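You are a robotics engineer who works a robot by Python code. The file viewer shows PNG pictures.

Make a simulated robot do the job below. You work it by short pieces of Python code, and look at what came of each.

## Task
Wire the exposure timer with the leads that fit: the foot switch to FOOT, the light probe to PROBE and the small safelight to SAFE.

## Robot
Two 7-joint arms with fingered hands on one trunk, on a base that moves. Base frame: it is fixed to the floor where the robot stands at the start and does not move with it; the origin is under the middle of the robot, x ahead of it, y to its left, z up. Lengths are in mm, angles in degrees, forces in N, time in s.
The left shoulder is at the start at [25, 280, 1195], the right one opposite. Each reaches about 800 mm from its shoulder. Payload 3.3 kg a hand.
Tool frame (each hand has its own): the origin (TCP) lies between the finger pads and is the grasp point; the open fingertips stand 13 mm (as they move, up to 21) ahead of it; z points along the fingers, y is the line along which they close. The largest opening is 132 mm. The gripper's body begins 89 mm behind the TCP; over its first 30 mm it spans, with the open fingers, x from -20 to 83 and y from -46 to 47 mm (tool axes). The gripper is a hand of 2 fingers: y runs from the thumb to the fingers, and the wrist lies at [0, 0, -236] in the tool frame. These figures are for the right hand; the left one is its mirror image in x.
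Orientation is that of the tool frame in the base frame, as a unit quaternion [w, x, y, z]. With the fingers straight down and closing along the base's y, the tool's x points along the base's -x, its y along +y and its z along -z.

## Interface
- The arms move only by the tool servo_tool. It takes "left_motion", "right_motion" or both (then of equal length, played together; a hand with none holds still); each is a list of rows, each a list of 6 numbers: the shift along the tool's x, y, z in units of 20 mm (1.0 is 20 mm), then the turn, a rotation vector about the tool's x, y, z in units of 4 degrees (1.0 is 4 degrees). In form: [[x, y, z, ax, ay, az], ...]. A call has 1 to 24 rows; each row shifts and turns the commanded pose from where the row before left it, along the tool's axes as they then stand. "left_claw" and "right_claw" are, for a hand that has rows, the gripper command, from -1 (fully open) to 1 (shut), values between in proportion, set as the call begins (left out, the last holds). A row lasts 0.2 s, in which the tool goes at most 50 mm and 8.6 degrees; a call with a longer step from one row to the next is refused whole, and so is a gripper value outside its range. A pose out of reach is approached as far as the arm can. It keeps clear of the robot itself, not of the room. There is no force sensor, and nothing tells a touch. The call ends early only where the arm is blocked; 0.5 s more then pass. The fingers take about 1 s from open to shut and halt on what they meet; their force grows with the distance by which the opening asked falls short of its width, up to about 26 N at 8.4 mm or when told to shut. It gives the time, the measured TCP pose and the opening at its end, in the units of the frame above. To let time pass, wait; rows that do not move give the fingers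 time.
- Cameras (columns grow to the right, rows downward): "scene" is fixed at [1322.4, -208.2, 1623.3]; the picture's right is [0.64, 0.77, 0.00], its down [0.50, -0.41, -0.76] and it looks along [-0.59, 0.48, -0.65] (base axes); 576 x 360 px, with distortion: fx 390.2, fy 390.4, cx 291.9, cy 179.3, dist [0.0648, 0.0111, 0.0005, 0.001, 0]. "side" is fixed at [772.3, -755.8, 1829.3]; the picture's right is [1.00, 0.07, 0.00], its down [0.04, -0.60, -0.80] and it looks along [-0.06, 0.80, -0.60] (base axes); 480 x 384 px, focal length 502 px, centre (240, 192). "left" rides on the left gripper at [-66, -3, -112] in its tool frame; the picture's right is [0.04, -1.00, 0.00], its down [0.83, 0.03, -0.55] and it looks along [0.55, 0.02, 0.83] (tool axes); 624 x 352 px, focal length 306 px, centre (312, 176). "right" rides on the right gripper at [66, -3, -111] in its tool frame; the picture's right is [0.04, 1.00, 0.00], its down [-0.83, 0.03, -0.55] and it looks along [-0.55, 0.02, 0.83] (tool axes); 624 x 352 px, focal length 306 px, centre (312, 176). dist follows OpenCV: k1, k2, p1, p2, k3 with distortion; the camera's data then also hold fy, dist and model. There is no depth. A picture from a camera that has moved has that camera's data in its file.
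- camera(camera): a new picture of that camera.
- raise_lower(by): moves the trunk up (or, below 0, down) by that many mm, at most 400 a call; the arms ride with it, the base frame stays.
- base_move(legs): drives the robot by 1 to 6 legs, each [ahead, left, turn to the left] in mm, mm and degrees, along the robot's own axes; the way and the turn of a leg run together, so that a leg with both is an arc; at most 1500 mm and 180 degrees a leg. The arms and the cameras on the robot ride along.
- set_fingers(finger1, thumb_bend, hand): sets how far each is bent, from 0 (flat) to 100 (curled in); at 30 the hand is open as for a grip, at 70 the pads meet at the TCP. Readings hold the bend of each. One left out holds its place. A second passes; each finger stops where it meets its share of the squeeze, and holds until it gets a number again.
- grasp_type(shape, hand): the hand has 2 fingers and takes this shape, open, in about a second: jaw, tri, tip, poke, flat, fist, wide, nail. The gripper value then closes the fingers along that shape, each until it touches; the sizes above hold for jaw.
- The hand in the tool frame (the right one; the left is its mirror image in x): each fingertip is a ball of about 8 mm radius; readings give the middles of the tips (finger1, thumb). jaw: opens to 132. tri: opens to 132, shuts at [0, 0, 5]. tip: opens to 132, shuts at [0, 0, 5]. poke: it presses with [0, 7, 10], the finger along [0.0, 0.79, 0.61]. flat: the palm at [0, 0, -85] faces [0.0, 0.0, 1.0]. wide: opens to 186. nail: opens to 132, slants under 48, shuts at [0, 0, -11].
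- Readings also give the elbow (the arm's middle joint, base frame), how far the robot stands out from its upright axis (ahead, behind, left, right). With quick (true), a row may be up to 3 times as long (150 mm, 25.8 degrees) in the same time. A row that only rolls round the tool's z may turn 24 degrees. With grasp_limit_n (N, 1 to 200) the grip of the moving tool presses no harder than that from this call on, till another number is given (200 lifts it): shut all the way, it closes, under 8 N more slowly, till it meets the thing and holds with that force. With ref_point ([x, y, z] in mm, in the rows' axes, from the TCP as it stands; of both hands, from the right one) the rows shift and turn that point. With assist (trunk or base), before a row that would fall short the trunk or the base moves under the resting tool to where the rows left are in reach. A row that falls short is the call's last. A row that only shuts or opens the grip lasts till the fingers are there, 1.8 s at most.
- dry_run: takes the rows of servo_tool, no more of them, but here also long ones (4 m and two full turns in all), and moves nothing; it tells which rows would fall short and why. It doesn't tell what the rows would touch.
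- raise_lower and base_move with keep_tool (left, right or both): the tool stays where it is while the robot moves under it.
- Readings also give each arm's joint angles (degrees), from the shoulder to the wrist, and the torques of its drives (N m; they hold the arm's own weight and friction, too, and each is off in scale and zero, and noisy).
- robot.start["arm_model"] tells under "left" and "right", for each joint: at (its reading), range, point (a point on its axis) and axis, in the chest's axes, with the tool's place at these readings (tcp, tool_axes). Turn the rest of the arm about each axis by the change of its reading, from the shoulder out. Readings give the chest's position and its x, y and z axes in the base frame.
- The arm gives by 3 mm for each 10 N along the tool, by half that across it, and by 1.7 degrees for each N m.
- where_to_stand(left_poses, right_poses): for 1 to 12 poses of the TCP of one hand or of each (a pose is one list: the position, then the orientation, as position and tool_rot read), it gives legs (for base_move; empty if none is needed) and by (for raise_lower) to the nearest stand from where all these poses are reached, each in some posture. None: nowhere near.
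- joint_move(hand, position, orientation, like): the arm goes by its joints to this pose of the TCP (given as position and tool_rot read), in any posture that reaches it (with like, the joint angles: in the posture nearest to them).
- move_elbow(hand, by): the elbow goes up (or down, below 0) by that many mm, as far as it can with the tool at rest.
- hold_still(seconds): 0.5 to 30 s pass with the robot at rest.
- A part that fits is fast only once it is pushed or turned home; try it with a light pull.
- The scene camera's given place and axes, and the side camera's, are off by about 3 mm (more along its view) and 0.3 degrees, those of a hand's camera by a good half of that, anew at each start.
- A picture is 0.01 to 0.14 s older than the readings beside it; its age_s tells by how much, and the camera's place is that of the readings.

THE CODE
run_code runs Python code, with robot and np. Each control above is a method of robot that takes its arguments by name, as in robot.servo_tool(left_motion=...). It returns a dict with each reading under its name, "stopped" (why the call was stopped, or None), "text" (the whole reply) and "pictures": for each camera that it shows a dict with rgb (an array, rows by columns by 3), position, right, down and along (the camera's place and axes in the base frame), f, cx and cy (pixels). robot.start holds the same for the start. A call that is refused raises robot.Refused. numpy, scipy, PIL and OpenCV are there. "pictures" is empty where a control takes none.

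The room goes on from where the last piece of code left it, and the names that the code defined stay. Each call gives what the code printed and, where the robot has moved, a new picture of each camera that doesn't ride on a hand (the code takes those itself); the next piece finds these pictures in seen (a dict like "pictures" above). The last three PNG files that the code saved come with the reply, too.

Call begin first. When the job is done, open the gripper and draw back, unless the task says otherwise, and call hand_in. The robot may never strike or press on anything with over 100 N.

Request:
begin()

```text
The code runs in /workdir/runs/start0.
time: 0.0
left_position: [390.9, 410.4, 1187.8]
left_tool_rot: [-0.001, -0.001, 1.0, -0.001]
left_width: 131.9
left_shape: jaw
left_bend: [30.0, 30.0]
left_fingertips: [[0.3, 73.6, 5.2], [0.2, -74.8, 5.5]]
left_joint angles: [150.4, 1.7, 129.9, 70.2, 83.9, 67.5, -52.6]
left_joint torques: [11.6, -3.27, -2.55, -3.86, -0.08, -0.03, -0.11]
left_elbow: [190.9, 312.5, 1432.9]
right_position: [345.5, -34.6, 1187.6]
right_tool_rot: [-0.001, 0.0, 1.0, -0.001]
right_width: 131.9
right_shape: jaw
right_bend: [30.0, 30.0]
right_fingertips: [[0.1, 74.2, 4.4], [-0.1, -73.7, 4.5]]
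right_joint angles: [152.1, -16.3, -120.8, 63.0, -83.9, 72.6, 65.3]
right_joint torques: [8.7, 7.22, 1.54, -4.04, -0.06, 0.11, -0.13]
right_elbow: [168.7, -173.3, 1423.2]
trunk travel left (down, up): [-477.0, 284.0]
robot x, y, heading: [-0.8, 2.3, -0.1]
stands out: [482.0, 280.0, 506.0, 343.0]
chest position: [9.9, 3.2, 1193.5]
chest axes: [[0.9996, 0.0, -0.0287], [0.0, 1.0, -0.0016], [0.0287, 0.0016, 0.9996]]
at 0 s; pictures: scene, side
```

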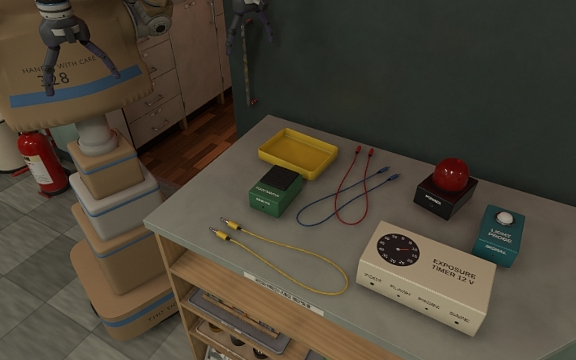

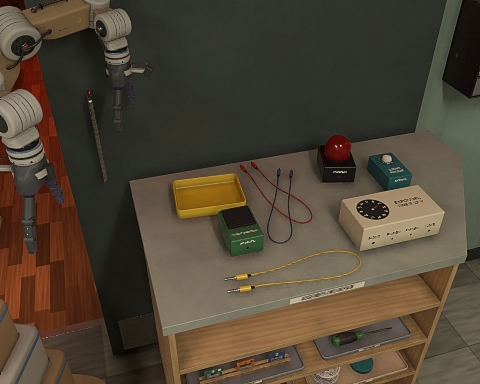

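```python
from PIL import Image
import cv2, json
st=robot.start
print(st.keys())
print(st['arm_model'])
for k,p in st['pictures'].items():
    print(k,{a:(b if a!='rgb' else b.shape) for a,b in p.items()})
def save(img,name,scale=1,crop=None):
    im=img
    if crop is not None:
        x0,y0,x1,y1=crop; im=img[y0:y1,x0:x1]
    if scale!=1: im=cv2.resize(im,None,fx=scale,fy=scale,interpolation=cv2.INTER_CUBIC)
    Image.fromarray(im).save(name)
save(st['pictures']['scene']['rgb'],'a.png',3.5,(180,100,576,360))
save(st['pictures']['side']['rgb'],'b.png',4,(130,110,480,340))
```

```text
dict_keys(['stopped', 'text', 'time', 'left_position', 'left_tool_rot', 'left_width', 'left_shape', 'left_bend', 'left_fingertips', 'left_joint angles', 'left_joint torques', 'left_elbow', 'right_position', 'right_tool_rot', 'right_width', 'right_shape', 'right_bend', 'right_fingertips', 'right_joint angles', 'right_joint torques', 'right_elbow', 'trunk travel left (down, up)', 'robot x, y, heading', 'stands out', 'chest position', 'chest axes', 'pictures', 'arm_model'])
{'left': {'at': [150.36, 1.68, 129.9, 70.15, 83.94, 67.5, -52.63], 'range': [[-66.0, 170.0], [-23.0, 147.0], [-147.0, 147.0], [2.0, 144.0], [-84.0, 84.0], [-115.0, 115.0], [-172.0, 172.0]], 'point': [[16.0, 212.3, 1.2], [16.0, 278.3, 1.3], [58.9, 280.8, 77.4], [174.6, 308.2, 245.3], [317.4, 446.4, 268.1], [370.2, 406.8, 242.5], [371.8, 406.9, 187.5]], 'axis': [[0.0, -1.0, -0.0016], [-0.8708, -0.0008, 0.4917], [-0.4915, -0.028, -0.8704], [-0.6773, 0.6405, 0.3618], [-0.2764, 0.2342, -0.9321], [0.6065, 0.7949, 0.0199], [-0.0299, -0.0021, 0.9995]], 'slides': [False, False, False, False, False, False, False], 'tcp': [377.3, 407.3, 6.2], 'tool_axes': [[-0.9996, -0.0002, -0.0299], [-0.0003, 1.0, 0.0021], [0.0299, 0.0021, -0.9995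]]}, 'right': {'at': [152.14, -16.33, -120.82, 62.98, -83.95, 72.63, 65.34], 'range': [[-66.0, 170.0], [-23.0, 147.0], [-147.0, 147.0], [2.0, 144.0], [-84.0, 84.0], [-115.0, 115.0], [-172.0, 172.0]], 'point': [[16.0, -216.1, 0.5], [16.0, -282.1, 0.4], [54.9, -257.7, 74.7], [155.4, -177.3, 235.3], [262.6, -10.2, 259.6], [324.7, -38.3, 240.4], [326.4, -38.3, 185.4]], 'axis': [[0.0, -1.0, -0.0016], [0.8857, 0.0008, -0.4643], [0.4456, 0.2798, 0.8504], [-0.8275, 0.4912, 0.2719], [0.2417, -0.1255, 0.9622], [0.4168, 0.9089, 0.0139], [0.031, 0.0011, -0.9995]], 'slides': [False, False, False, False, False, False, False], 'tcp': [332.0, -38.1, 4.1], 'tool_axes': [[-0.9995, -0.0003, -0.031], [-0.0003, 1.0, 0.0011], [0.031, 0.0011, -0.9995]]}}
scene {'position': array([1322.4, -208.2, 1623.3]), 'right': array([0.6353, 0.7722, 0.    ]), 'down': array([ 0.4992, -0.4107, -0.7629]), 'along': array([-0.5892,  0.4847, -0.6465]), 'f': 390.2, 'cx': 291.9, 'cy': 179.3, 'fy': 390.4, 'dist': array([0.0648, 0.0111, 0.0005, 0.001 , 0.    ]), 'model': 'radial', 'age_s': 0.057, 'rgb': (360, 576, 3)}
right {'position': array([ 280. ,  -35.8, 1300.9]), 'right': array([-0.0424,  0.9991, -0.0027]), 'down': array([0.8332, 0.0368, 0.5518]), 'along': array([ 0.5513,  0.0212, -0.8341]), 'f': 305.6, 'cx': 312.0, 'cy': 176.0, 'age_s': 0.049, 'rgb': (352, 624, 3)}
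left {'position': array([ 455.7,  408. , 1298.1]), 'right': array([-0.0415, -0.9992,  0.001 ]), 'down': array([-0.8305,  0.0351,  0.5559]), 'along': array([-0.5555,  0.0222, -0.8313]), 'f': 305.6, 'cx': 312.0, 'cy': 176.0, 'age_s': 0.034, 'rgb': (352, 624, 3)}
side {'position': array([ 772.3, -755.8, 1829.3]), 'right': array([0.9974, 0.0723, 0.    ]), 'down': array([ 0.0435, -0.6001, -0.7987]), 'along': array([-0.0577,  0.7967, -0.6017]), 'f': 502.3, 'cx': 240.0, 'cy': 192.0, 'age_s': 0.055, 'rgb': (384, 480, 3)}
at 0 s; pictures: a.png, b.png
```

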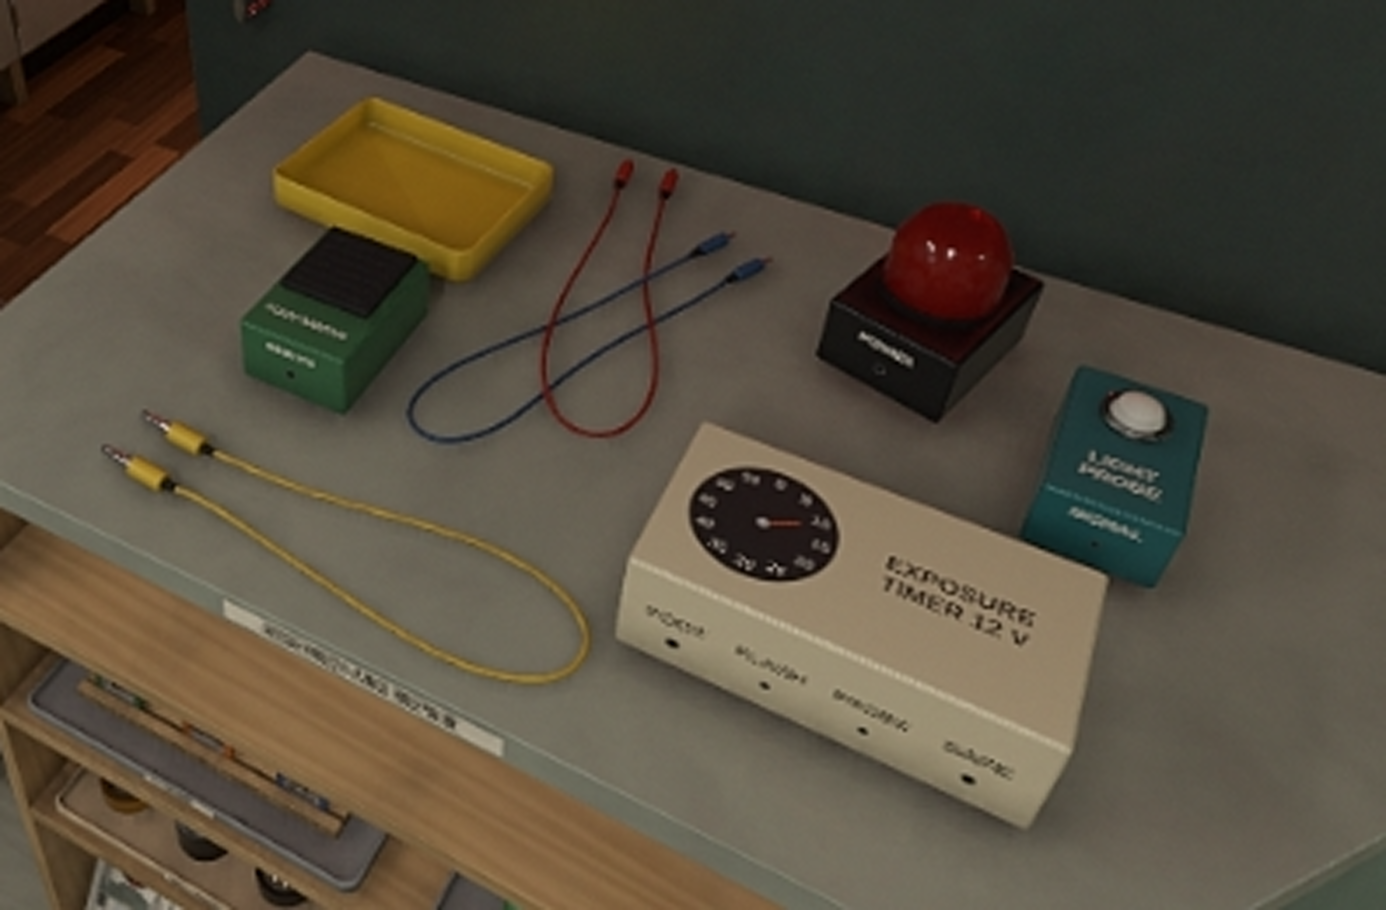

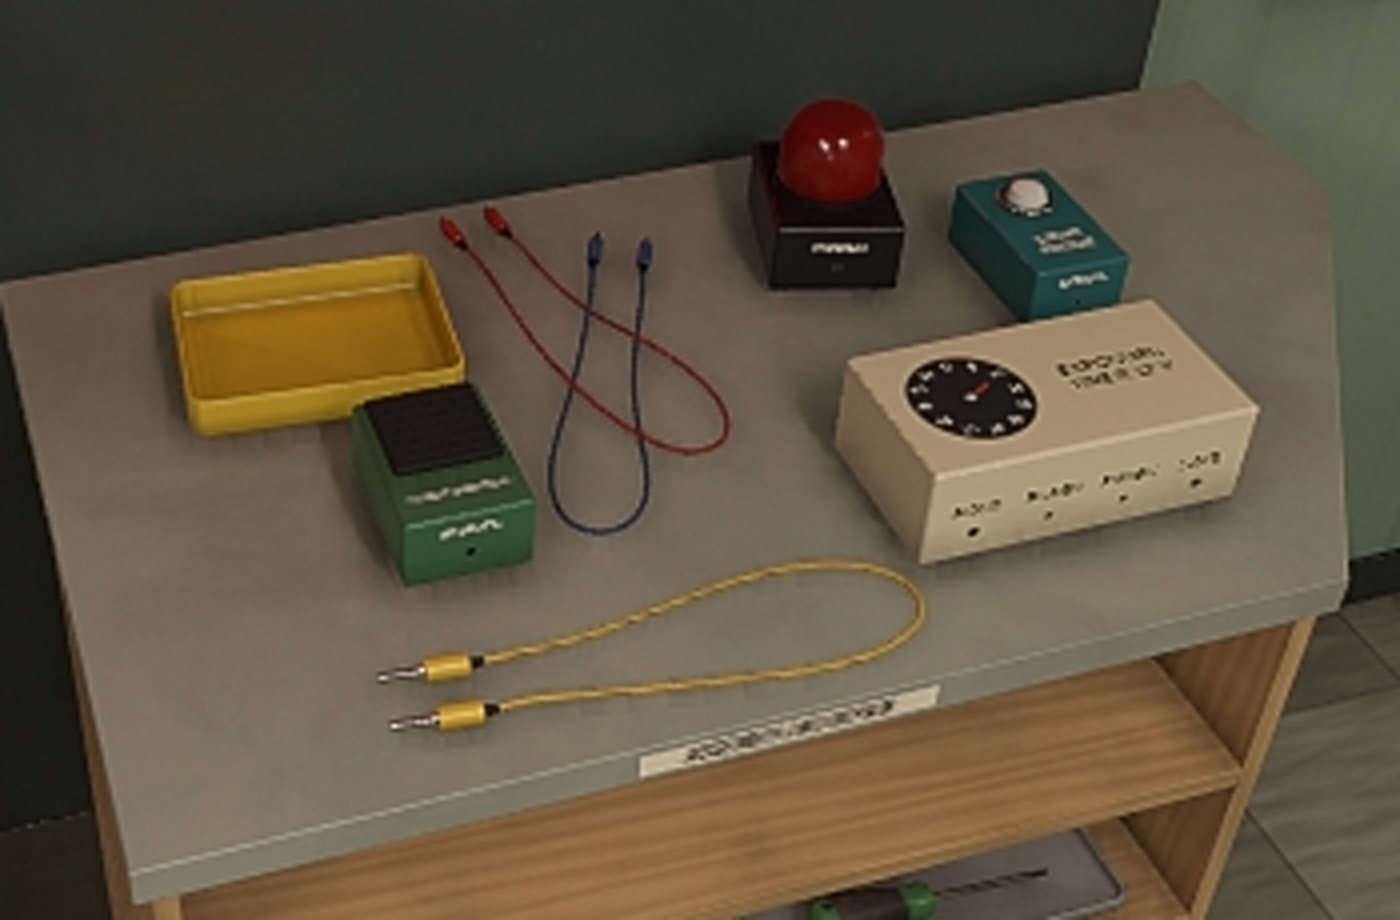

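```python
from scipy.spatial.transform import Rotation as Rot
np.set_printoptions(precision=1,suppress=True,linewidth=160)
def ray(p,u,v):
    if 'dist' in p and p.get('dist') is not None:
        K=np.array([[p['f'],0,p['cx']],[0,p.get('fy',p['f']),p['cy']],[0,0,1]])
        x,y=cv2.undistortPoints(np.array([[[u,v]]],float),K,np.array(p['dist'],float))[0,0]
    else:
        x=(u-p['cx'])/p['f']; y=(v-p['cy'])/p['f']
    d=np.array(p['along'])+x*np.array(p['right'])+y*np.array(p['down'])
    return np.array(p['position'],float),d/np.linalg.norm(d)
def proj(p,X):
    X=np.atleast_2d(np.array(X,float))-p['position']
    c=np.stack([X@p['right'],X@p['down'],X@p['along']],1)
    x=c[:,0]/c[:,2]; y=c[:,1]/c[:,2]
    if 'dist' in p and p.get('dist') is not None:
        k1,k2,p1,p2,k3=p['dist']; r2=x*x+y*y
        g=1+k1*r2+k2*r2*r2+k3*r2**3
        x,y=x*g+2*p1*x*y+p2*(r2+2*x*x), y*g+p1*(r2+2*y*y)+2*p2*x*y
    return np.stack([p['cx']+p['f']*x,p['cy']+p.get('fy',p['f'])*y],1)
def tri(rays):
    A=np.zeros((3,3));b=np.zeros(3)
    for o,d in rays:
        M=np.eye(3)-np.outer(d,d);A+=M;b+=M@o
    X=np.linalg.solve(A,b)
    return X,[float(np.linalg.norm(np.cross(X-o,d))) for o,d in rays]
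def onz(p,u,v,z):
    o,d=ray(p,u,v); return o+d*(z-o[2])/d[2]
S=st['pictures']['scene'];D=st['pictures']['side']
def sA(x,y): return (180+x/3.5,100+y/3.5)
def sB(x,y): return (130+x/4,110+y/4)
pts={'back-left':((312,52),(2,285)),
'timer top FL':((631,560),(933,475)),'timer top FR':((1071,747),(1258,407)),'timer top BL':((706,423),(848,358)),'timer top BR':((1108,575),(1152,299)),
'timer bot FL':((617,636),(921,563)),'timer bot FR':((1029,826),(1229,495)),
'FOOT':((672,643),(973,532)),'FLASH':((765,686),(1048,515)),'PROBE':((863,731),(1123,498)),'SAFE':((968,779),(1196,483)),
'footsock':((291,374),(472,551)),'safesock':((880,369),(838,268)),'probesock':((1095,544),(1078,302)),
'y1':((187,437),(448,667)),'y2':((147,472),(461,715)),'r1':((624,173),(453,233)),'r2':((668,183),(497,221)),'b1':((713,244),(595,250)),'b2':((747,270),(645,255)),
'dome':((950,205),(833,102))}
for k,(a,b) in pts.items():
    X,e=tri([ray(S,*sA(*a)),ray(D,*sB(*b))]);print(k,X,np.round(e,1))
```

```text
back-left [335.9 499.4 901.2] [3. 3.]
timer top FL [1018.   225.2  981.8] [5.9 5.9]
timer top FR [1239.4  307.1  985.7] [4.6 4.6]
timer top BL [974.1 342.9 982.7] [5.5 5.5]
timer top BR [1195.3  426.   983.8] [5.5 5.5]
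timer bot FL [1019.7  221.6  910.4] [4.5 4.5]
timer bot FR [1239.9  309.3  906. ] [4.7 4.7]
FOOT [1051.8  231.8  930.4] [4.8 4.8]
FLASH [1104.   252.6  929.3] [5.3 5.3]
PROBE [1156.3  271.5  930.7] [5.5 5.5]
SAFE [1208.3  291.1  930.4] [5.1 5.1]
footsock [725.8 189.3 932.2] [3.8 3.8]
safesock [988.9 527.3 928.8] [5.2 5.2]
probesock [1167.   498.2  927. ] [5.3 5.3]
y1 [716.1 104.4 914.7] [3.1 3.1]
y2 [726.7  65.2 915.4] [3.1 3.1]
r1 [686.7 584.6 908.4] [4.5 4.5]
r2 [721.5 603.7 908.5] [4.9 4.9]
b1 [801.9 569.6 907.2] [5.1 5.1]
b2 [841.8 564.5 907.7] [5.3 5.3]
dome [ 975.7  582.3 1043.7] [5.2 5.2]
at 0 s; pictures: none, as the robot has not moved
```

```python
for n,(x,y) in {'BL':(2,285),'BR':(1195,80),'R1':(1328,190),'FR':(1347,578),'FL':(132,872)}.items():
    print(n,onz(D,*sB(x,y),903))
print(onz(S,143,221,903),onz(S,269,114.5,903))
def topview(p,z,x0,x1,y0,y1,s=1.0):
    xs=np.arange(x0,x1,1/s);ys=np.arange(y1,y0,-1/s)
    X,Y=np.meshgrid(xs,ys)
    uv=proj(p,np.stack([X.ravel(),Y.ravel(),np.full(X.size,z)],1)).astype(np.float32)
    return cv2.remap(p['rgb'],uv[:,0].reshape(X.shape),uv[:,1].reshape(X.shape),cv2.INTER_CUBIC)
save(topview(D,905,200,1600,-200,900),'a.png')
save(np.hstack([cv2.resize(S['rgb'],None,fx=2,fy=2)]),'b.png')
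save(D['rgb'],'c.png',2.5)
```

```text
BL [334.9 501.9 903. ]
BR [1346.2  897.4  903. ]
R1 [1416.2  717.7  903. ]
FR [1298.1  241.3  903. ]
FL [547.1 -50.1 903. ]
[553.1 -60.3 903. ] [340.2 494.7 903. ]
at 0 s; pictures: a.png, b.png, c.png
```

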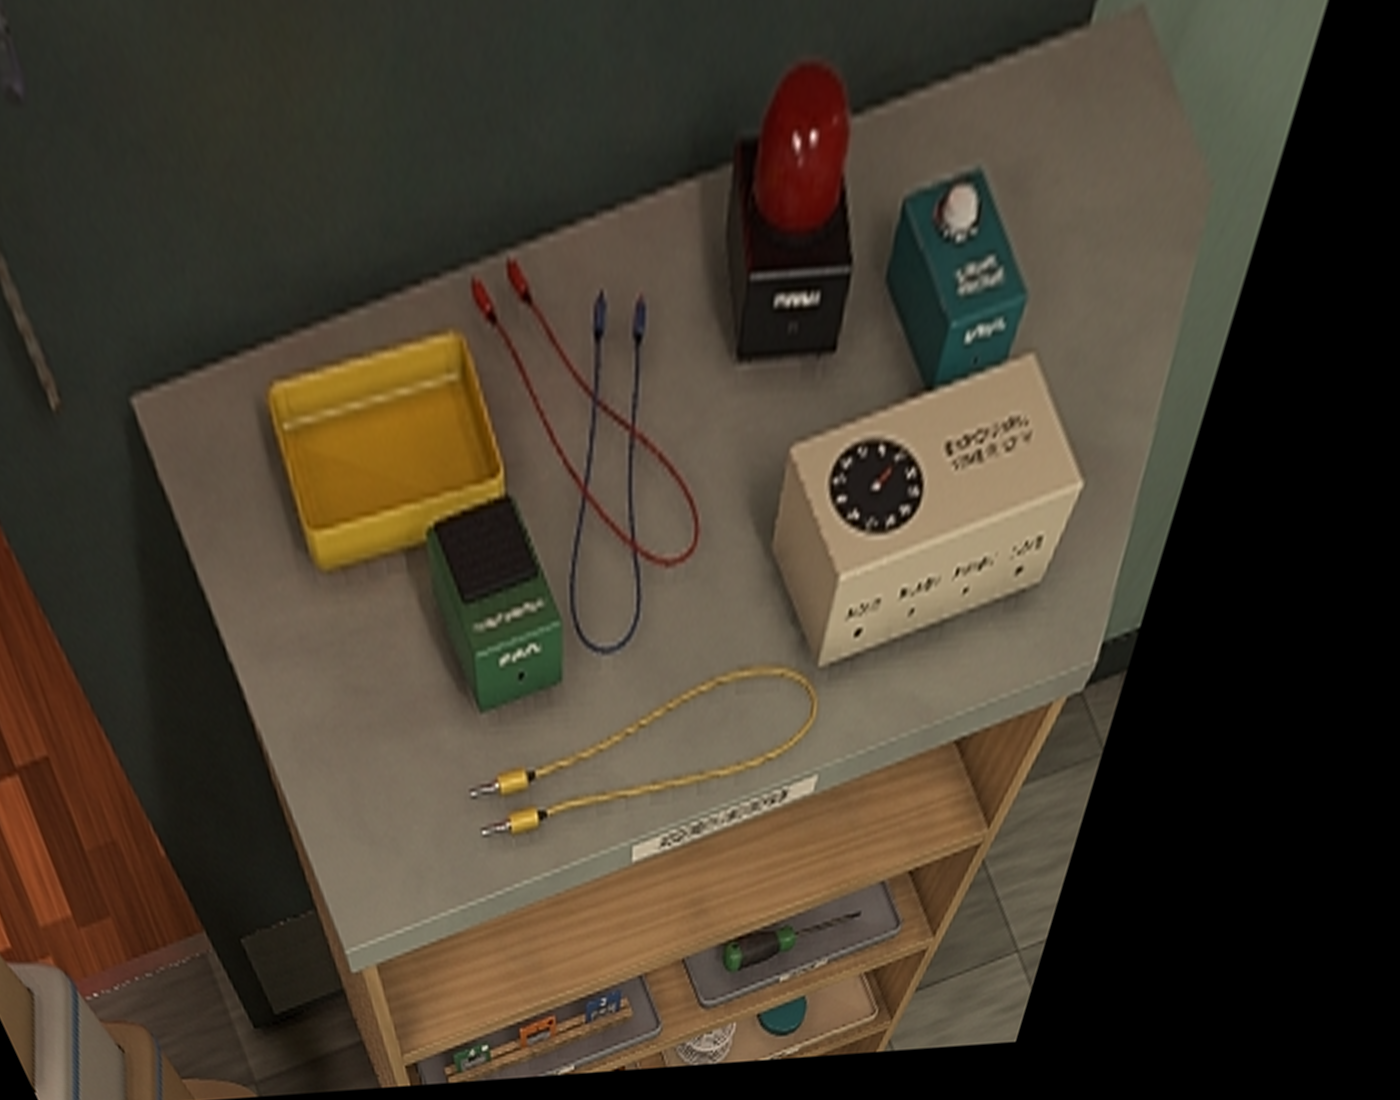

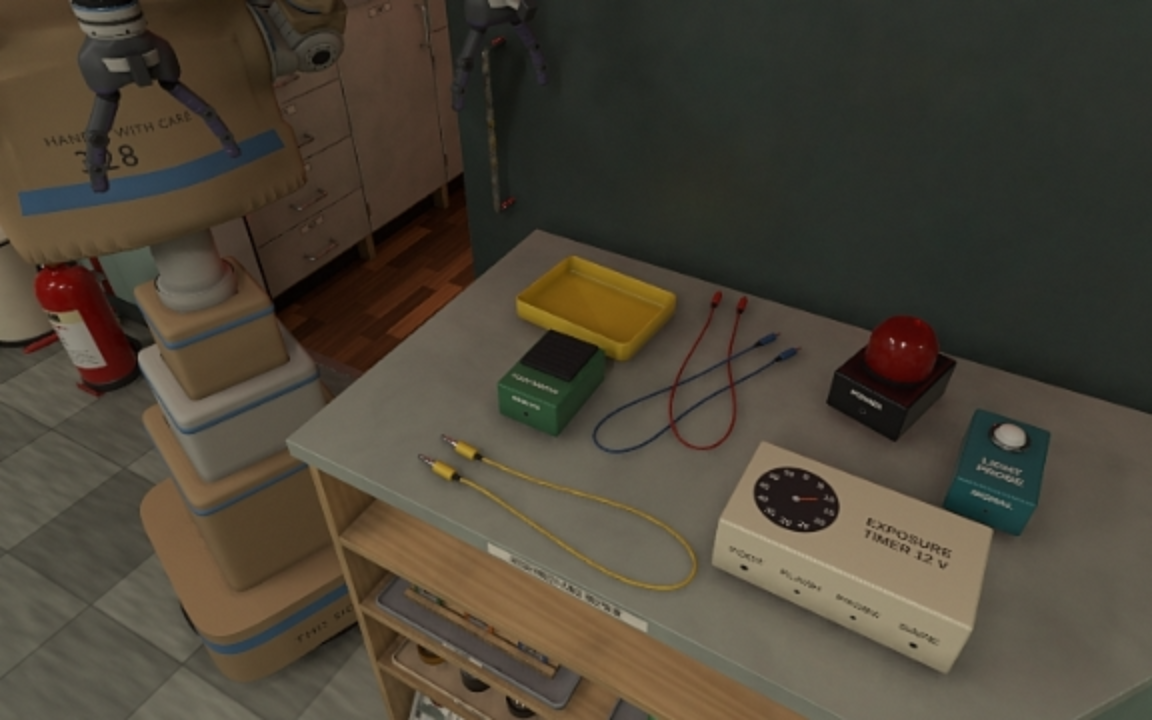

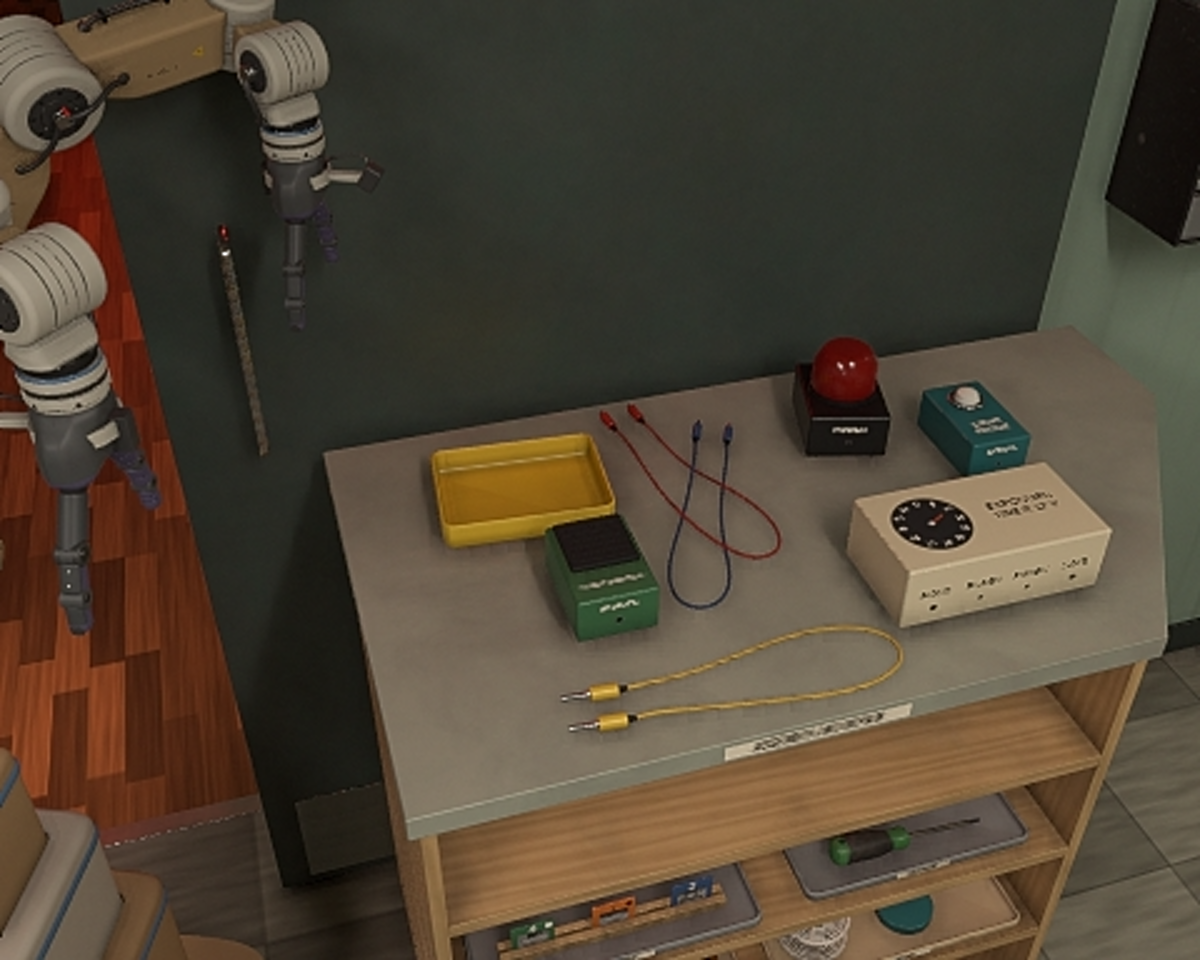

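```python
import time
last=dict(st)
def upd(r):
    global last
    for k,v in r.items():
        if k!='pictures': last[k]=v
    if r.get('stopped'): print('STOPPED:',r['stopped'])
    return r
def q2R(q): return Rot.from_quat([q[1],q[2],q[3],q[0]]).as_matrix()
def R2q(R):
    q=Rot.from_matrix(R).as_quat(); return [float(q[3]),float(q[0]),float(q[1]),float(q[2])]
def pose(h): return np.array(last[h+'_position'],float),q2R(last[h+'_tool_rot'])
def cam(c):
    r=upd(robot.camera(camera=c)); p=r['pictures'][c]
    if c in('left','right'):
        p['tcp'],p['R']=pose(c)
    return p
def mkrows(p0,R0,p1,R1,step=30,astep=7,n=None):
    rv=Rot.from_matrix(R0.T@R1).as_rotvec()
    if n is None: n=int(max(1,np.ceil(np.linalg.norm(p1-p0)/step),np.ceil(np.degrees(np.linalg.norm(rv))/astep)))
    rows=[];R=R0.copy();dR=Rot.from_rotvec(rv/n).as_matrix()
    for i in range(n):
        d=R.T@((p1-p0)/n)
        rows.append([float(x) for x in list(d/20)+list(np.degrees(rv/n)/4)])
        R=R@dR
    return rows
r=robot.camera(camera='right');print(r['text'])
save(np.vstack([st['pictures']['right']['rgb'],st['pictures']['left']['rgb']]),'a.png',1.6)
```

```text
taken
at 0 s; pictures: a.png
```

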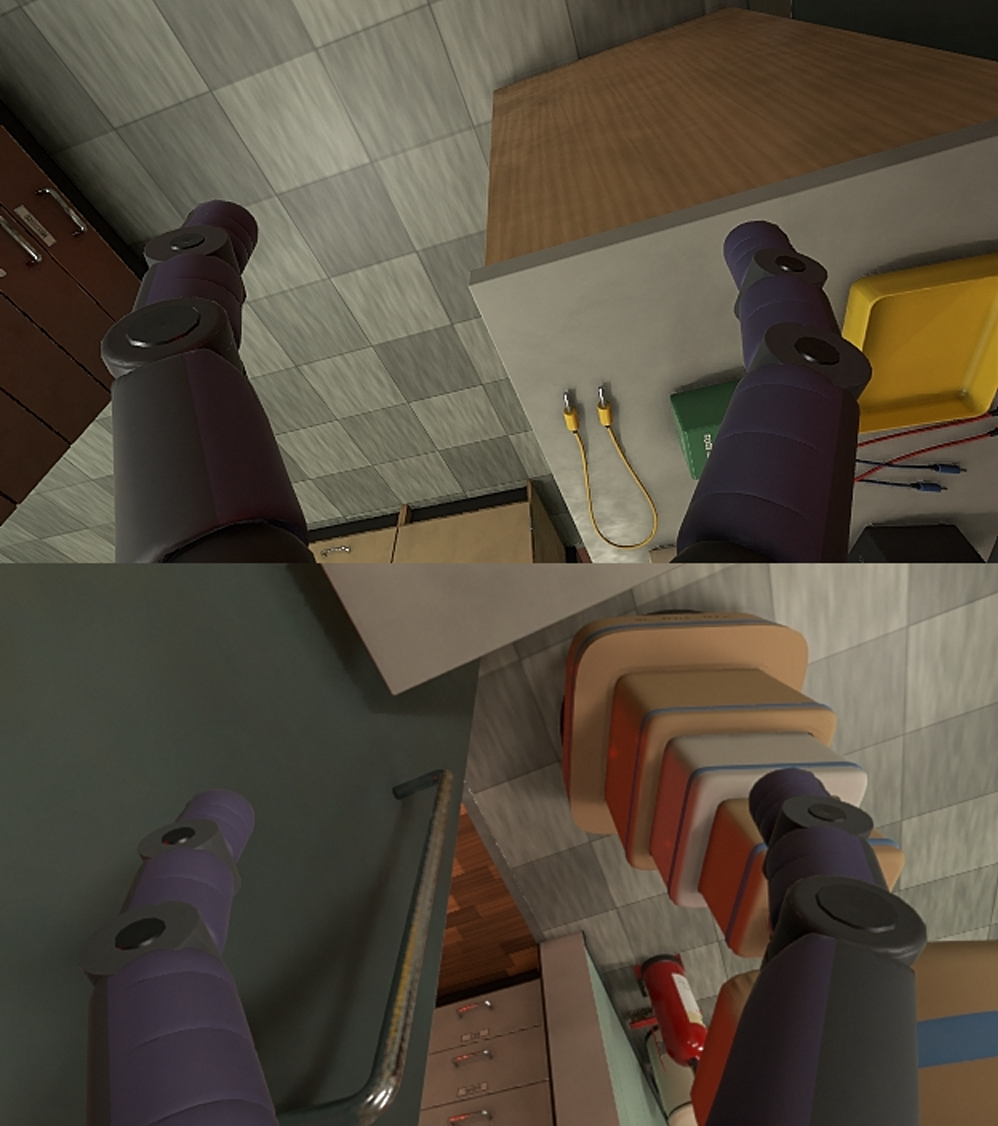

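```python
P=st['pictures']['right']
for n,(x,y) in {'cabR a':(0,95),'cabR b':(160,280),'cabF a':(310,522),'cabF b':(528,478),'bench foot':(495,90),'bench foot back':(735,8)}.items():
    print(n,onz(P,x/1.6,y/1.6,0))
PL=st['pictures']['left']
for n,(x,y) in {'ext':(660,960-563),'door':(465,795-563),'wall end':(545,940-563),'wall end2':(583,932-563)}.items():
    print(n,onz(PL,x/1.6,y/1.6,0))
im=topview(P,0,-500,3000,-2000,1000,0.35)
save(im,'a.png')
```

```text
cabR a [  625.4 -1300.4     0. ]
cabR b [ 1181.5 -1084.      0. ]
cabF a [2543.3 -840.1    0. ]
cabF b [2156.1  165.6    0. ]
bench foot [558.9 -38.    0. ]
bench foot back [353.5 512.7   0. ]
ext [-963.7 -145.     0. ]
door [-229.1  537.4    0. ]
wall end [-840.   292.1    0. ]
wall end2 [-805.7  154.7    0. ]
at 0 s; pictures: a.png
```

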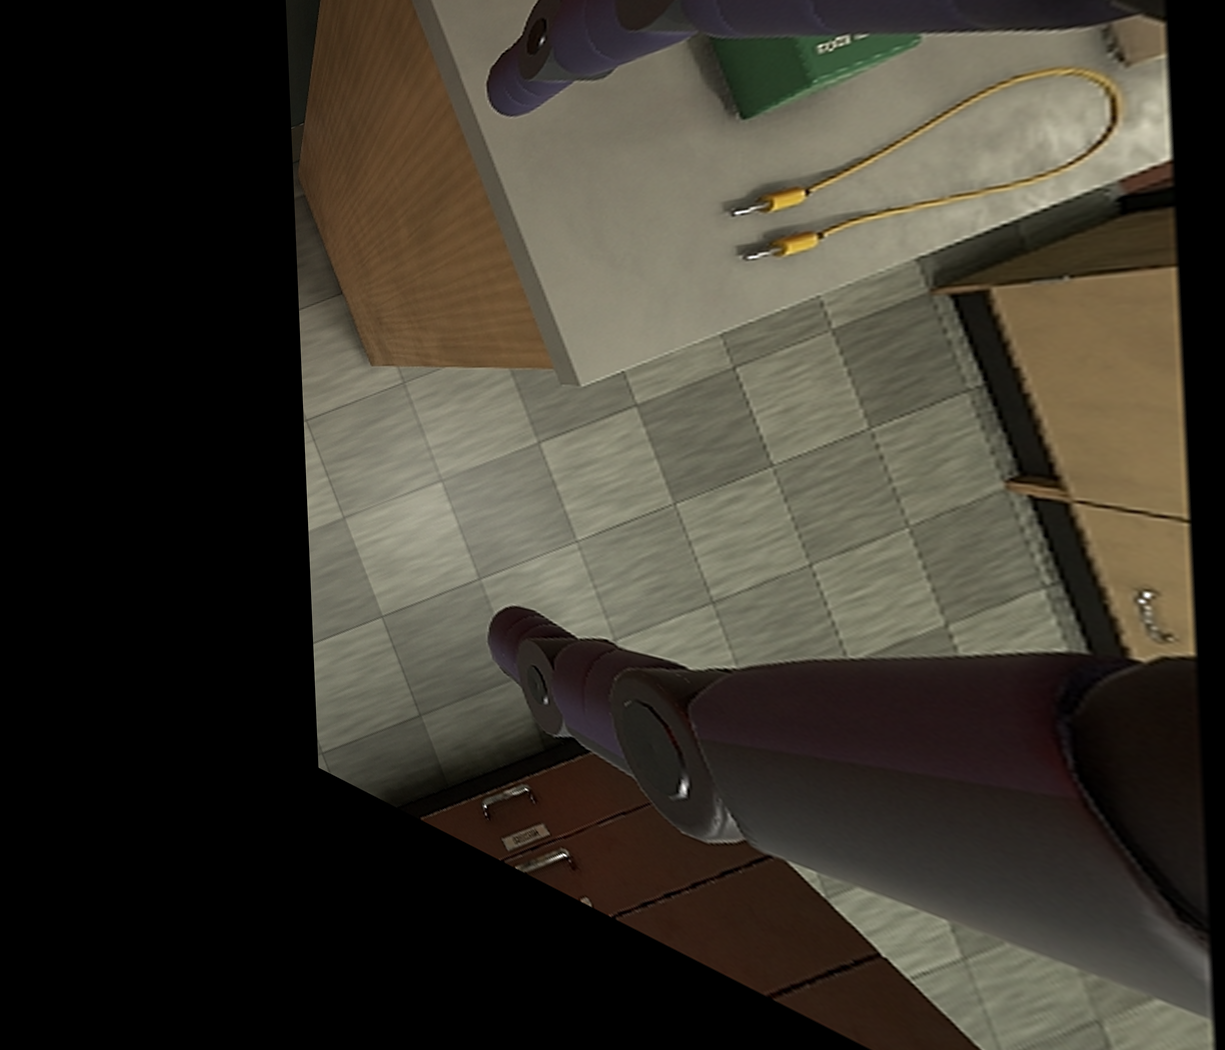

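```python
def Rz(a): return Rot.from_euler('z',a,degrees=True).as_matrix()
def send(h,rows,claw=None,**kw):
    r=None
    for i in range(0,len(rows),24):
        a={h+'_motion':rows[i:i+24]}
        if claw is not None: a[h+'_claw']=claw
        a.update(kw)
        r=upd(robot.servo_tool(**a))
        if r.get('stopped'): break
    return r
def goto(h,p1=None,R1=None,step=30,astep=7,claw=None,n=None,verbose=True,**kw):
    p0,R0=pose(h)
    p1=p0 if p1 is None else np.array(p1,float); R1=R0 if R1 is None else R1
    r=send(h,mkrows(p0,R0,p1,R1,step,astep,n),claw,**kw)
    p,R=pose(h)
    if verbose: print(h,'at',p,'err',p-p1,'ang',round(np.degrees(np.linalg.norm(Rot.from_matrix(R.T@R1).as_rotvec())),2),'w',last[h+'_width'])
    return r
p0,R0=pose('right')
r=goto('right',None,Rz(-100)@R0)
print(r['text'])
P1=cam('right')
save(P1['rgb'],'a.png',2)
save(topview(P1,0,-1500,2000,-2000,500,0.35),'b.png')
```

```text
right at [ 345.2  -34.9 1187.2] err [-0.3 -0.3 -0.4] ang 0.22 w 131.9
time: 3.6
left_position: [390.9, 410.4, 1187.7]
left_tool_rot: [-0.001, -0.001, 1.0, -0.001]
left_width: 131.9
left_shape: jaw
left_bend: [30.0, 30.0]
left_fingertips: [[0.3, 73.6, 5.2], [0.2, -74.8, 5.5]]
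left_joint angles: [150.2, 1.7, 129.9, 70.1, 84.0, 67.4, -52.6]
left_joint torques: [11.11, -2.93, -2.45, -4.25, -0.19, 0.03, -0.09]
left_elbow: [192.9, 310.1, 1433.3]
right_position: [345.2, -34.9, 1187.2]
right_tool_rot: [0.0, 0.766, 0.642, -0.001]
right_width: 131.9
right_shape: jaw
right_bend: [30.0, 30.0]
right_fingertips: [[0.1, 74.2, 4.4], [-0.1, -73.7, 4.5]]
right_joint angles: [153.5, -14.6, -121.5, 67.2, -76.2, 73.0, 172.8]
right_joint torques: [8.97, 6.83, 1.44, -4.22, 0.04, 0.16, -0.17]
right_elbow: [166.8, -182.4, 1432.9]
right joints allow a turn about the tool's z of: [0.0, -360.0]
trunk travel left (down, up): [-477.0, 284.0]
robot x, y, heading: [-0.8, 2.3, -0.1]
stands out: [482.0, 280.0, 506.0, 342.0]
chest position: [7.9, 1.5, 1196.1]
chest axes: [[0.9996, 0.0, -0.0285], [0.0, 1.0, -0.0014], [0.0285, 0.0014, 0.9996]]
at 4 s; pictures: scene, side, a.png, b.png
```

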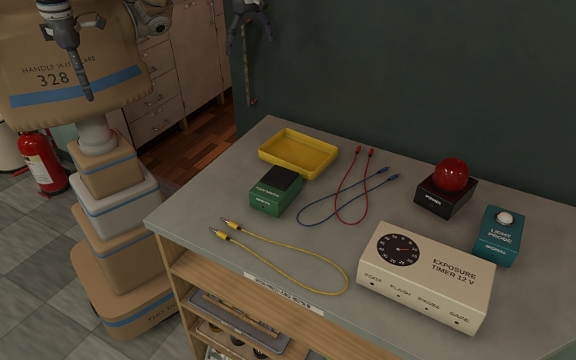

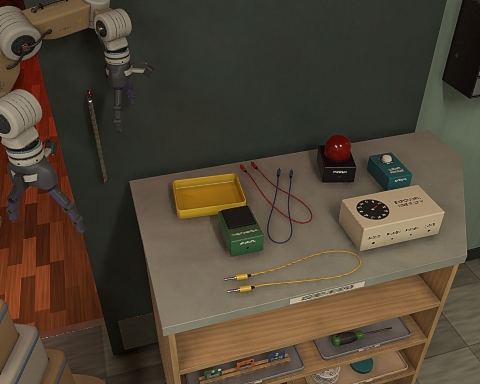

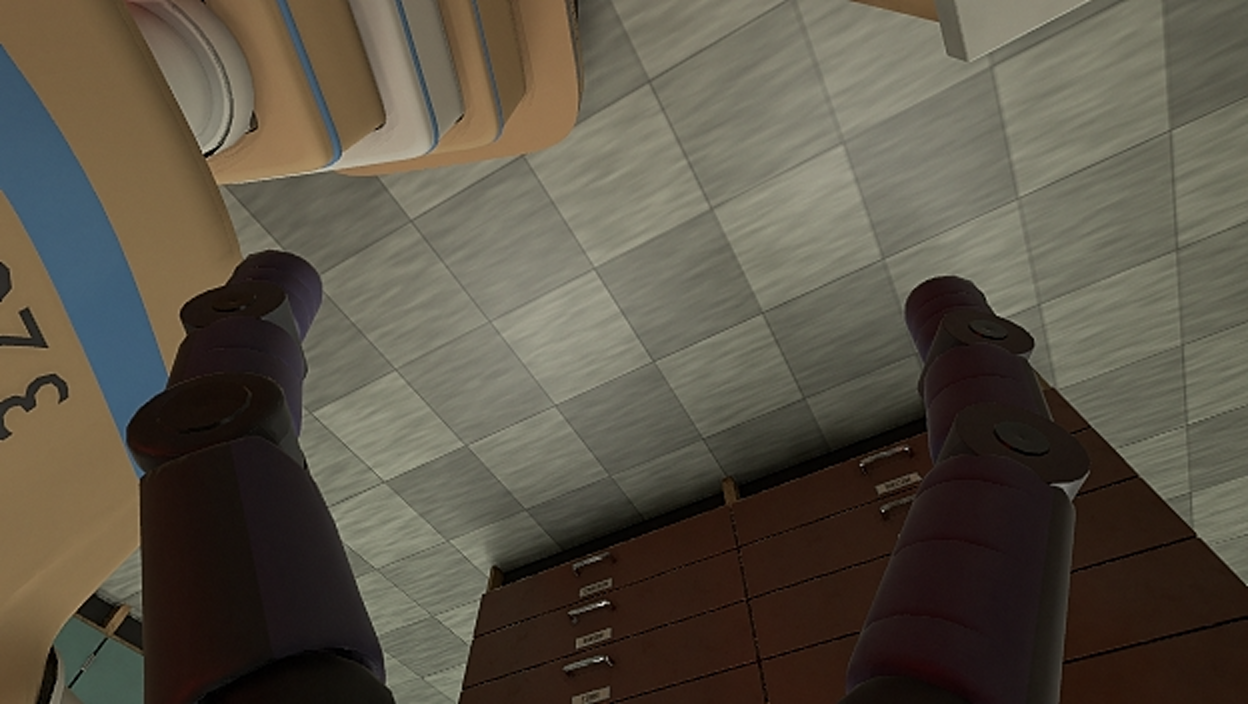

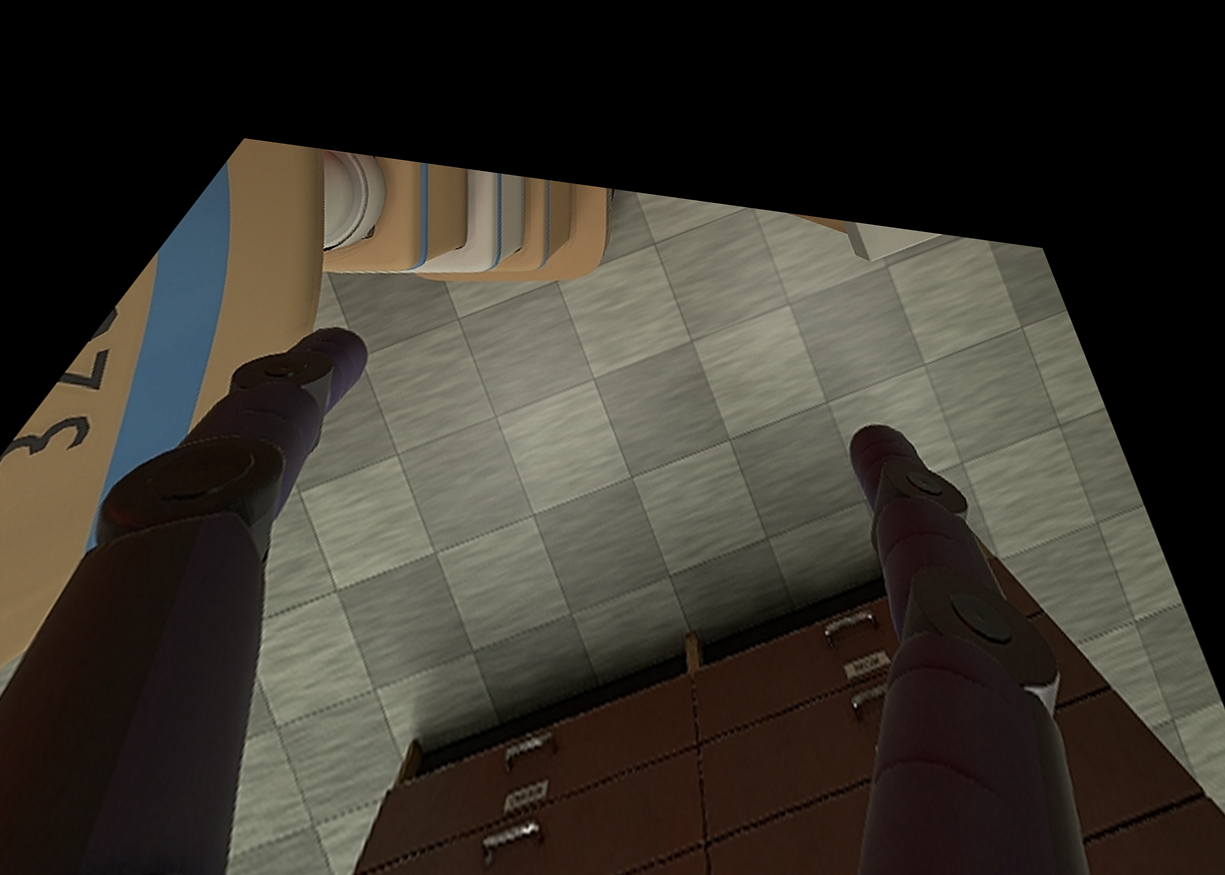

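```python
r=goto('right',None,R0)
TH=21.3; O=np.array([549.,-54,0]); RB=Rz(TH)
def B(u,v,z): return O+RB@np.array([u,v,z],float)
def toB(X): return (np.array(X,float)-O)@RB
for k,(a,b) in pts.items():
    X,e=tri([ray(S,*sA(*a)),ray(D,*sB(*b))]);print(k,toB(X))
def Rhand(h,az,tilt=0):
    # az: direction (bench frame, deg from +u) in which the camera looks / the plug points; tilt: fingers lean toward that direction
    d=RB@np.array([np.cos(np.radians(az)),np.sin(np.radians(az)),0]);t=np.radians(tilt)
    z=d*np.sin(t)+np.array([0,0,-1])*np.cos(t)
    f=d*np.cos(t)+np.array([0,0,1])*np.sin(t)
    x=-f if h=='right' else f
    return np.stack([x,np.cross(z,x),z],1)
def P7(p,R): return [float(x) for x in p]+R2q(R)
for name,h,ps in [('red','right',[P7(B(361,545,915),Rhand('right',95,20))]),('red','left',[P7(B(361,545,915),Rhand('left',95,20))]),
  ('safe','right',[P7(B(621,355,930),Rhand('right',70,20))]),('probe','right',[P7(B(776,265,930),Rhand('right',90,0))]),('timer','right',[P7(B(650,50,930),Rhand('right',90,0))])]:
    try:
        r=robot.where_to_stand(**{h+'_poses':ps});print(name,h,r['text'])
    except Exception as e: print(name,e)
```

```text
right at [ 344.5  -36.3 1188.8] err [-0.7 -1.4  1.6] ang 0.16 w 131.9
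back-left [  2.5 593.  901.2]
timer top FL [538.4  89.8 981.8]
timer top FR [774.4  85.7 985.7]
timer top BL [540.2 215.3 982.7]
timer top BR [776.5 212.5 983.8]
timer bot FL [538.7  85.8 910.4]
timer bot FR [775.7  87.6 906. ]
FOOT [572.3  83.6 930.4]
FLASH [628.4  84.  929.3]
PROBE [684.   82.7 930.7]
SAFE [739.6  82.  930.4]
footsock [253.1 162.4 932.2]
safesock [621.  381.8 928.8]
probesock [776.4 290.  927. ]
y1 [213.2  86.8 914.7]
y2 [208.9  46.5 915.4]
r1 [360.3 544.9 908.4]
r2 [399.6 550.1 908.5]
b1 [462.2 489.1 907.2]
b2 [497.5 469.8 907.7]
dome [ 628.7  437.9 1043.7]
red right legs: [[150.0, 150.0, 0.0], [0.0, 0.0, 90.0]]
by: 0.0
red left legs: [[150.0, 150.0, 0.0], [0.0, 0.0, -30.0]]
by: 0.0
safe right legs: None
by: None
probe right legs: None
by: None
timer right legs: [[975.0, -225.0, 0.0], [0.0, 0.0, 90.0]]
by: 0.0
at 8 s; pictures: scene, side
```

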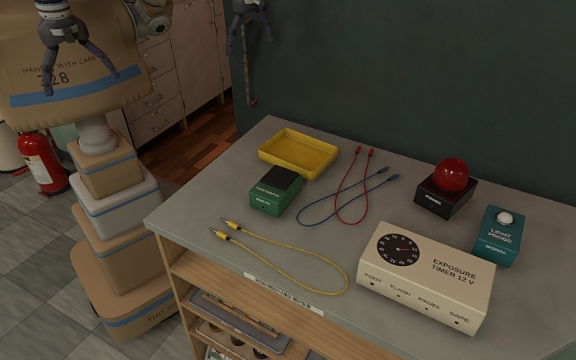

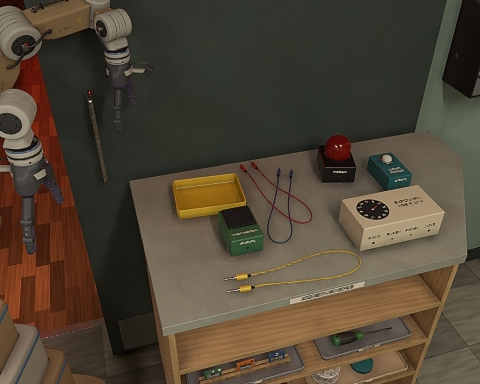

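```python
from scipy.optimize import least_squares
AM=st['arm_model']
def fk(h,q,full=False):
    m=AM[h];Rr=np.eye(3);t=np.zeros(3);P=[]
    for i in range(7):
        a=np.array(m['axis'][i]);a=a/np.linalg.norm(a);c=np.array(m['point'][i])
        P.append(Rr@c+t)
        Ri=Rot.from_rotvec(a*np.radians(q[i]-m['at'][i])).as_matrix()
        t=t+Rr@(c-Ri@c);Rr=Rr@Ri
    p=Rr@np.array(m['tcp'])+t;R=Rr@np.array(m['tool_axes']).T
    return (p,R,P) if full else (p,R)
def chest(): return np.array(last['chest position']),np.array(last['chest axes']).T
c,Rc=chest()
for h in('left','right'):
    p,R=fk(h,last[h+'_joint angles']);print(c+Rc@p,pose(h)[0])
    P=np.array(AM[h]['point']);print([np.linalg.norm(P[i+1]-P[i]) for i in range(6)])
    best=0
    for q4 in range(2,60,4):
        q=list(AM[h]['at']);q[3]=q4
        p,R,P=fk(h,q,True);print(q4,round(np.linalg.norm(P[5]-P[1])),end='; ')
    print()
def ik(h,p,R,c,Rc,seeds=6,q0=None):
    pl=Rc.T@(np.array(p)-c);Rl=Rc.T@R;rg=np.array(AM[h]['range']);out=[]
    rs=np.random.RandomState(0)
    for s in range(seeds):
        qi=np.clip(np.array(q0,float),rg[:,0]+.1,rg[:,1]-.1) if (s==0 and q0 is not None) else rg[:,0]+(rg[:,1]-rg[:,0])*(0.15+0.7*rs.rand(7))
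        def f(q):
            pp,RR=fk(h,q);return np.r_[pp-pl,200*Rot.from_matrix(RR.T@Rl).as_rotvec(),0.01*(q-rg.mean(1))]
        o=least_squares(f,qi,bounds=(rg[:,0],rg[:,1]),max_nfev=60)
        out.append((float(np.linalg.norm(o.fun[:6])),o.x))
    out.sort(key=lambda x:x[0]);return out
```

```text
[ 385.5  408.9 1189.9] [ 391.   410.5 1187.6]
[np.float64(66.00007575753229), np.float64(87.39490831850561), np.float64(205.73687078401866), np.float64(200.02729813702928), np.float64(70.79095987483147), np.float64(55.02335867611137)]
2 503; 6 504; 10 505; 14 505; 18 505; 22 504; 26 502; 30 500; 34 497; 38 494; 42 490; 46 486; 50 481; 54 475; 58 469; 
[ 338.9  -37.6 1190.5] [ 344.5  -36.3 1188.8]
[np.float64(66.00007575753231), np.float64(87.34449038147741), np.float64(205.8076043298692), np.float64(200.01184964896458), np.float64(70.81426409982664), np.float64(55.026266455212095)]
2 503; 6 504; 10 505; 14 505; 18 505; 22 504; 26 502; 30 500; 34 497; 38 494; 42 490; 46 486; 50 481; 54 475; 58 469;
at 8 s; pictures: none, as the robot has not moved
```

```python
def basepose():
    x,y,h=last['robot x, y, heading'];b=toB([x,y,0]);return b[0],b[1],h-TH
def drive(u,v,hd=None,**kw):
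    # straight move, then turn (bench frame)
    x,y,h=last['robot x, y, heading'];d=Rz(-h)@(B(u,v,0)-np.array([x,y,0]))
    legs=[]
    if np.linalg.norm(d)>3: legs.append([float(d[0]),float(d[1]),0.0])
    if hd is not None and abs(hd+TH-h)>0.7: legs.append([0.0,0.0,float((hd+TH-h+180)%360-180)])
    r=upd(robot.base_move(legs=legs,**kw));print('base',np.round(basepose(),1),last['stands out']);return r
drive(-470,-560,0)
drive(450,-560,90)
```

```text
base [-471.3 -564.8   -0.3] [482.0, 301.0, 506.0, 339.0]
base [ 441.4 -553.4   92.3] [482.0, 294.0, 506.0, 339.0]
at 24 s; pictures: scene, side
```

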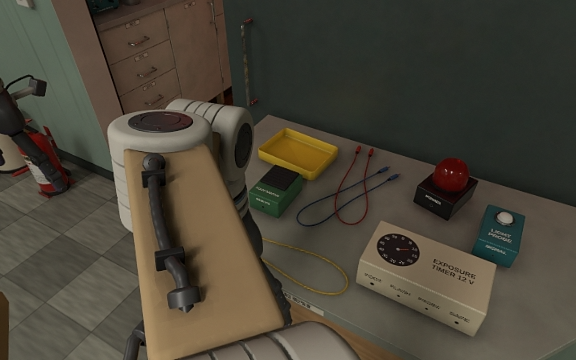

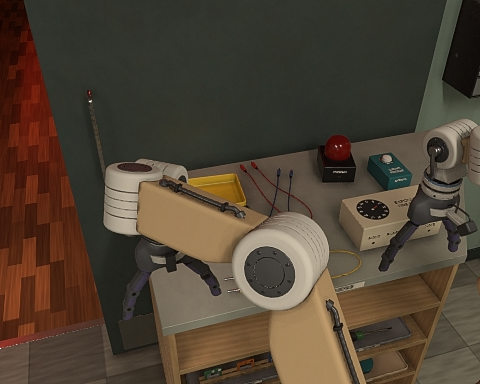

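```python
drive(480,-560,90)
drive(480,-340,90)
for h in('left','right'):print(h,toB(pose(h)[0]),last[h+'_joint angles'])
P2=cam('right');save(P2['rgb'],'a.png',2)
c,Rc=chest()
for dz in(0,100,200,280):
  for tgt,tl in(((570,50,930),0),((570,50,930),25),((570,200,1050),25),((480,300,1080),40)):
    o=ik('right',B(*tgt),Rhand('right',90,tl),c+[0,0,dz],Rc,4,last['right_joint angles'])
    print(dz,tgt,tl,[(round(e),q.round()) for e,q in o[:2]])
```

```text
base [ 478.7 -564.7   89.8] [482.0, 301.0, 507.0, 339.0]
base [ 479.5 -337.6   89.5] [483.0, 312.0, 506.0, 339.0]
left [  69.3   55.6 1187.4] [150.2, 1.8, 129.9, 70.1, 84.0, 67.5, -52.6]
right [ 517.2    6.8 1188.3] [160.8, -10.9, -131.3, 79.3, -38.0, 76.0, 101.8]
0 (570, 50, 930) 0 [(0, array([103.,   5., -98.,  87., -84.,  12.,  82.])), (0, array([103.,   5., -98.,  87., -84.,  12.,  82.]))]
0 (570, 50, 930) 25 [(0, array([ 105.,    4., -101.,  116.,  -84.,  -15.,  112.])), (0, array([ 105.,    4., -101.,  116.,  -84.,  -15.,  112.]))]
0 (570, 200, 1050) 25 [(0, array([113.,   1., -95.,  64., -84.,  -1.,  64.])), (0, array([113.,   1., -95.,  64., -84.,  -1.,  64.]))]
0 (480, 300, 1080) 40 [(0, array([ 85., -21., -28.,  35., -33., -80., -24.])), (0, array([ 85., -21., -28.,  35., -33., -80., -23.]))]
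100 (570, 50, 930) 0 [(0, array([ 85.,   4., -94.,  79., -84.,  -6.,  75.])), (0, array([ 85.,   4., -94.,  79., -84.,  -6.,  75.]))]
100 (570, 50, 930) 25 [(0, array([  19.,    3.,  -41.,  113.,  -12., -106.,  -37.])), (0, array([  85.,    4., -104.,  106.,  -84.,  -34.,  104.]))]
100 (570, 200, 1050) 25 [(0, array([ 94.,   3., -85.,  67., -84., -21.,  62.])), (0, array([ 94.,   3., -85.,  67., -84., -21.,  62.]))]
100 (480, 300, 1080) 40 [(0, array([ 72., -17., -39.,  41., -25., -73., -24.])), (0, array([ 82., -18., -50.,  29., -45., -60.,   0.]))]
200 (570, 50, 930) 0 [(0, array([ 62.,   1., -76.,  58., -84., -31.,  52.])), (0, array([ 62.,   1., -76.,  58., -84., -31.,  52.]))]
200 (570, 50, 930) 25 [(0, array([ 21.,  10., -50.,  97., -25., -85., -15.])), (0, array([ 37.,   9., -58.,  89., -77., -76.,  44.]))]
200 (570, 200, 1050) 25 [(0, array([ 60.,  -2., -40.,  59., -80., -70.,  24.])), (0, array([ 68.,   1., -58.,  59., -80., -55.,  37.]))]
200 (480, 300, 1080) 40 [(0, array([ 66., -19., -49.,  29., -13., -59., -28.])), (0, array([ 66., -19., -49.,  29., -13., -59., -28.]))]
280 (570, 50, 930) 0 [(0, array([ 34.,  -5., -31.,  49., -51., -74., -11.])), (0, array([ 40.,  -4., -40.,  44., -59., -66.,   2.]))]
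280 (570, 50, 930) 25 [(0, array([ 26.,  12., -67.,  81., -12., -69., -11.])), (0, array([ 27.,  12., -68.,  80., -14., -69.,  -9.]))]
280 (570, 200, 1050) 25 [(0, array([ 74.,   0., -95.,  54., -58., -30.,  46.])), (0, array([ 48.,   0., -43.,  59., -45., -69.,  -6.]))]
280 (480, 300, 1080) 40 [(14, array([ 61., -23., -51.,  14.,  -3., -42., -34.])), (14, array([ 61., -23., -51.,  14.,  -3., -42., -34.]))]
at 29 s; pictures: scene, side, a.png
```

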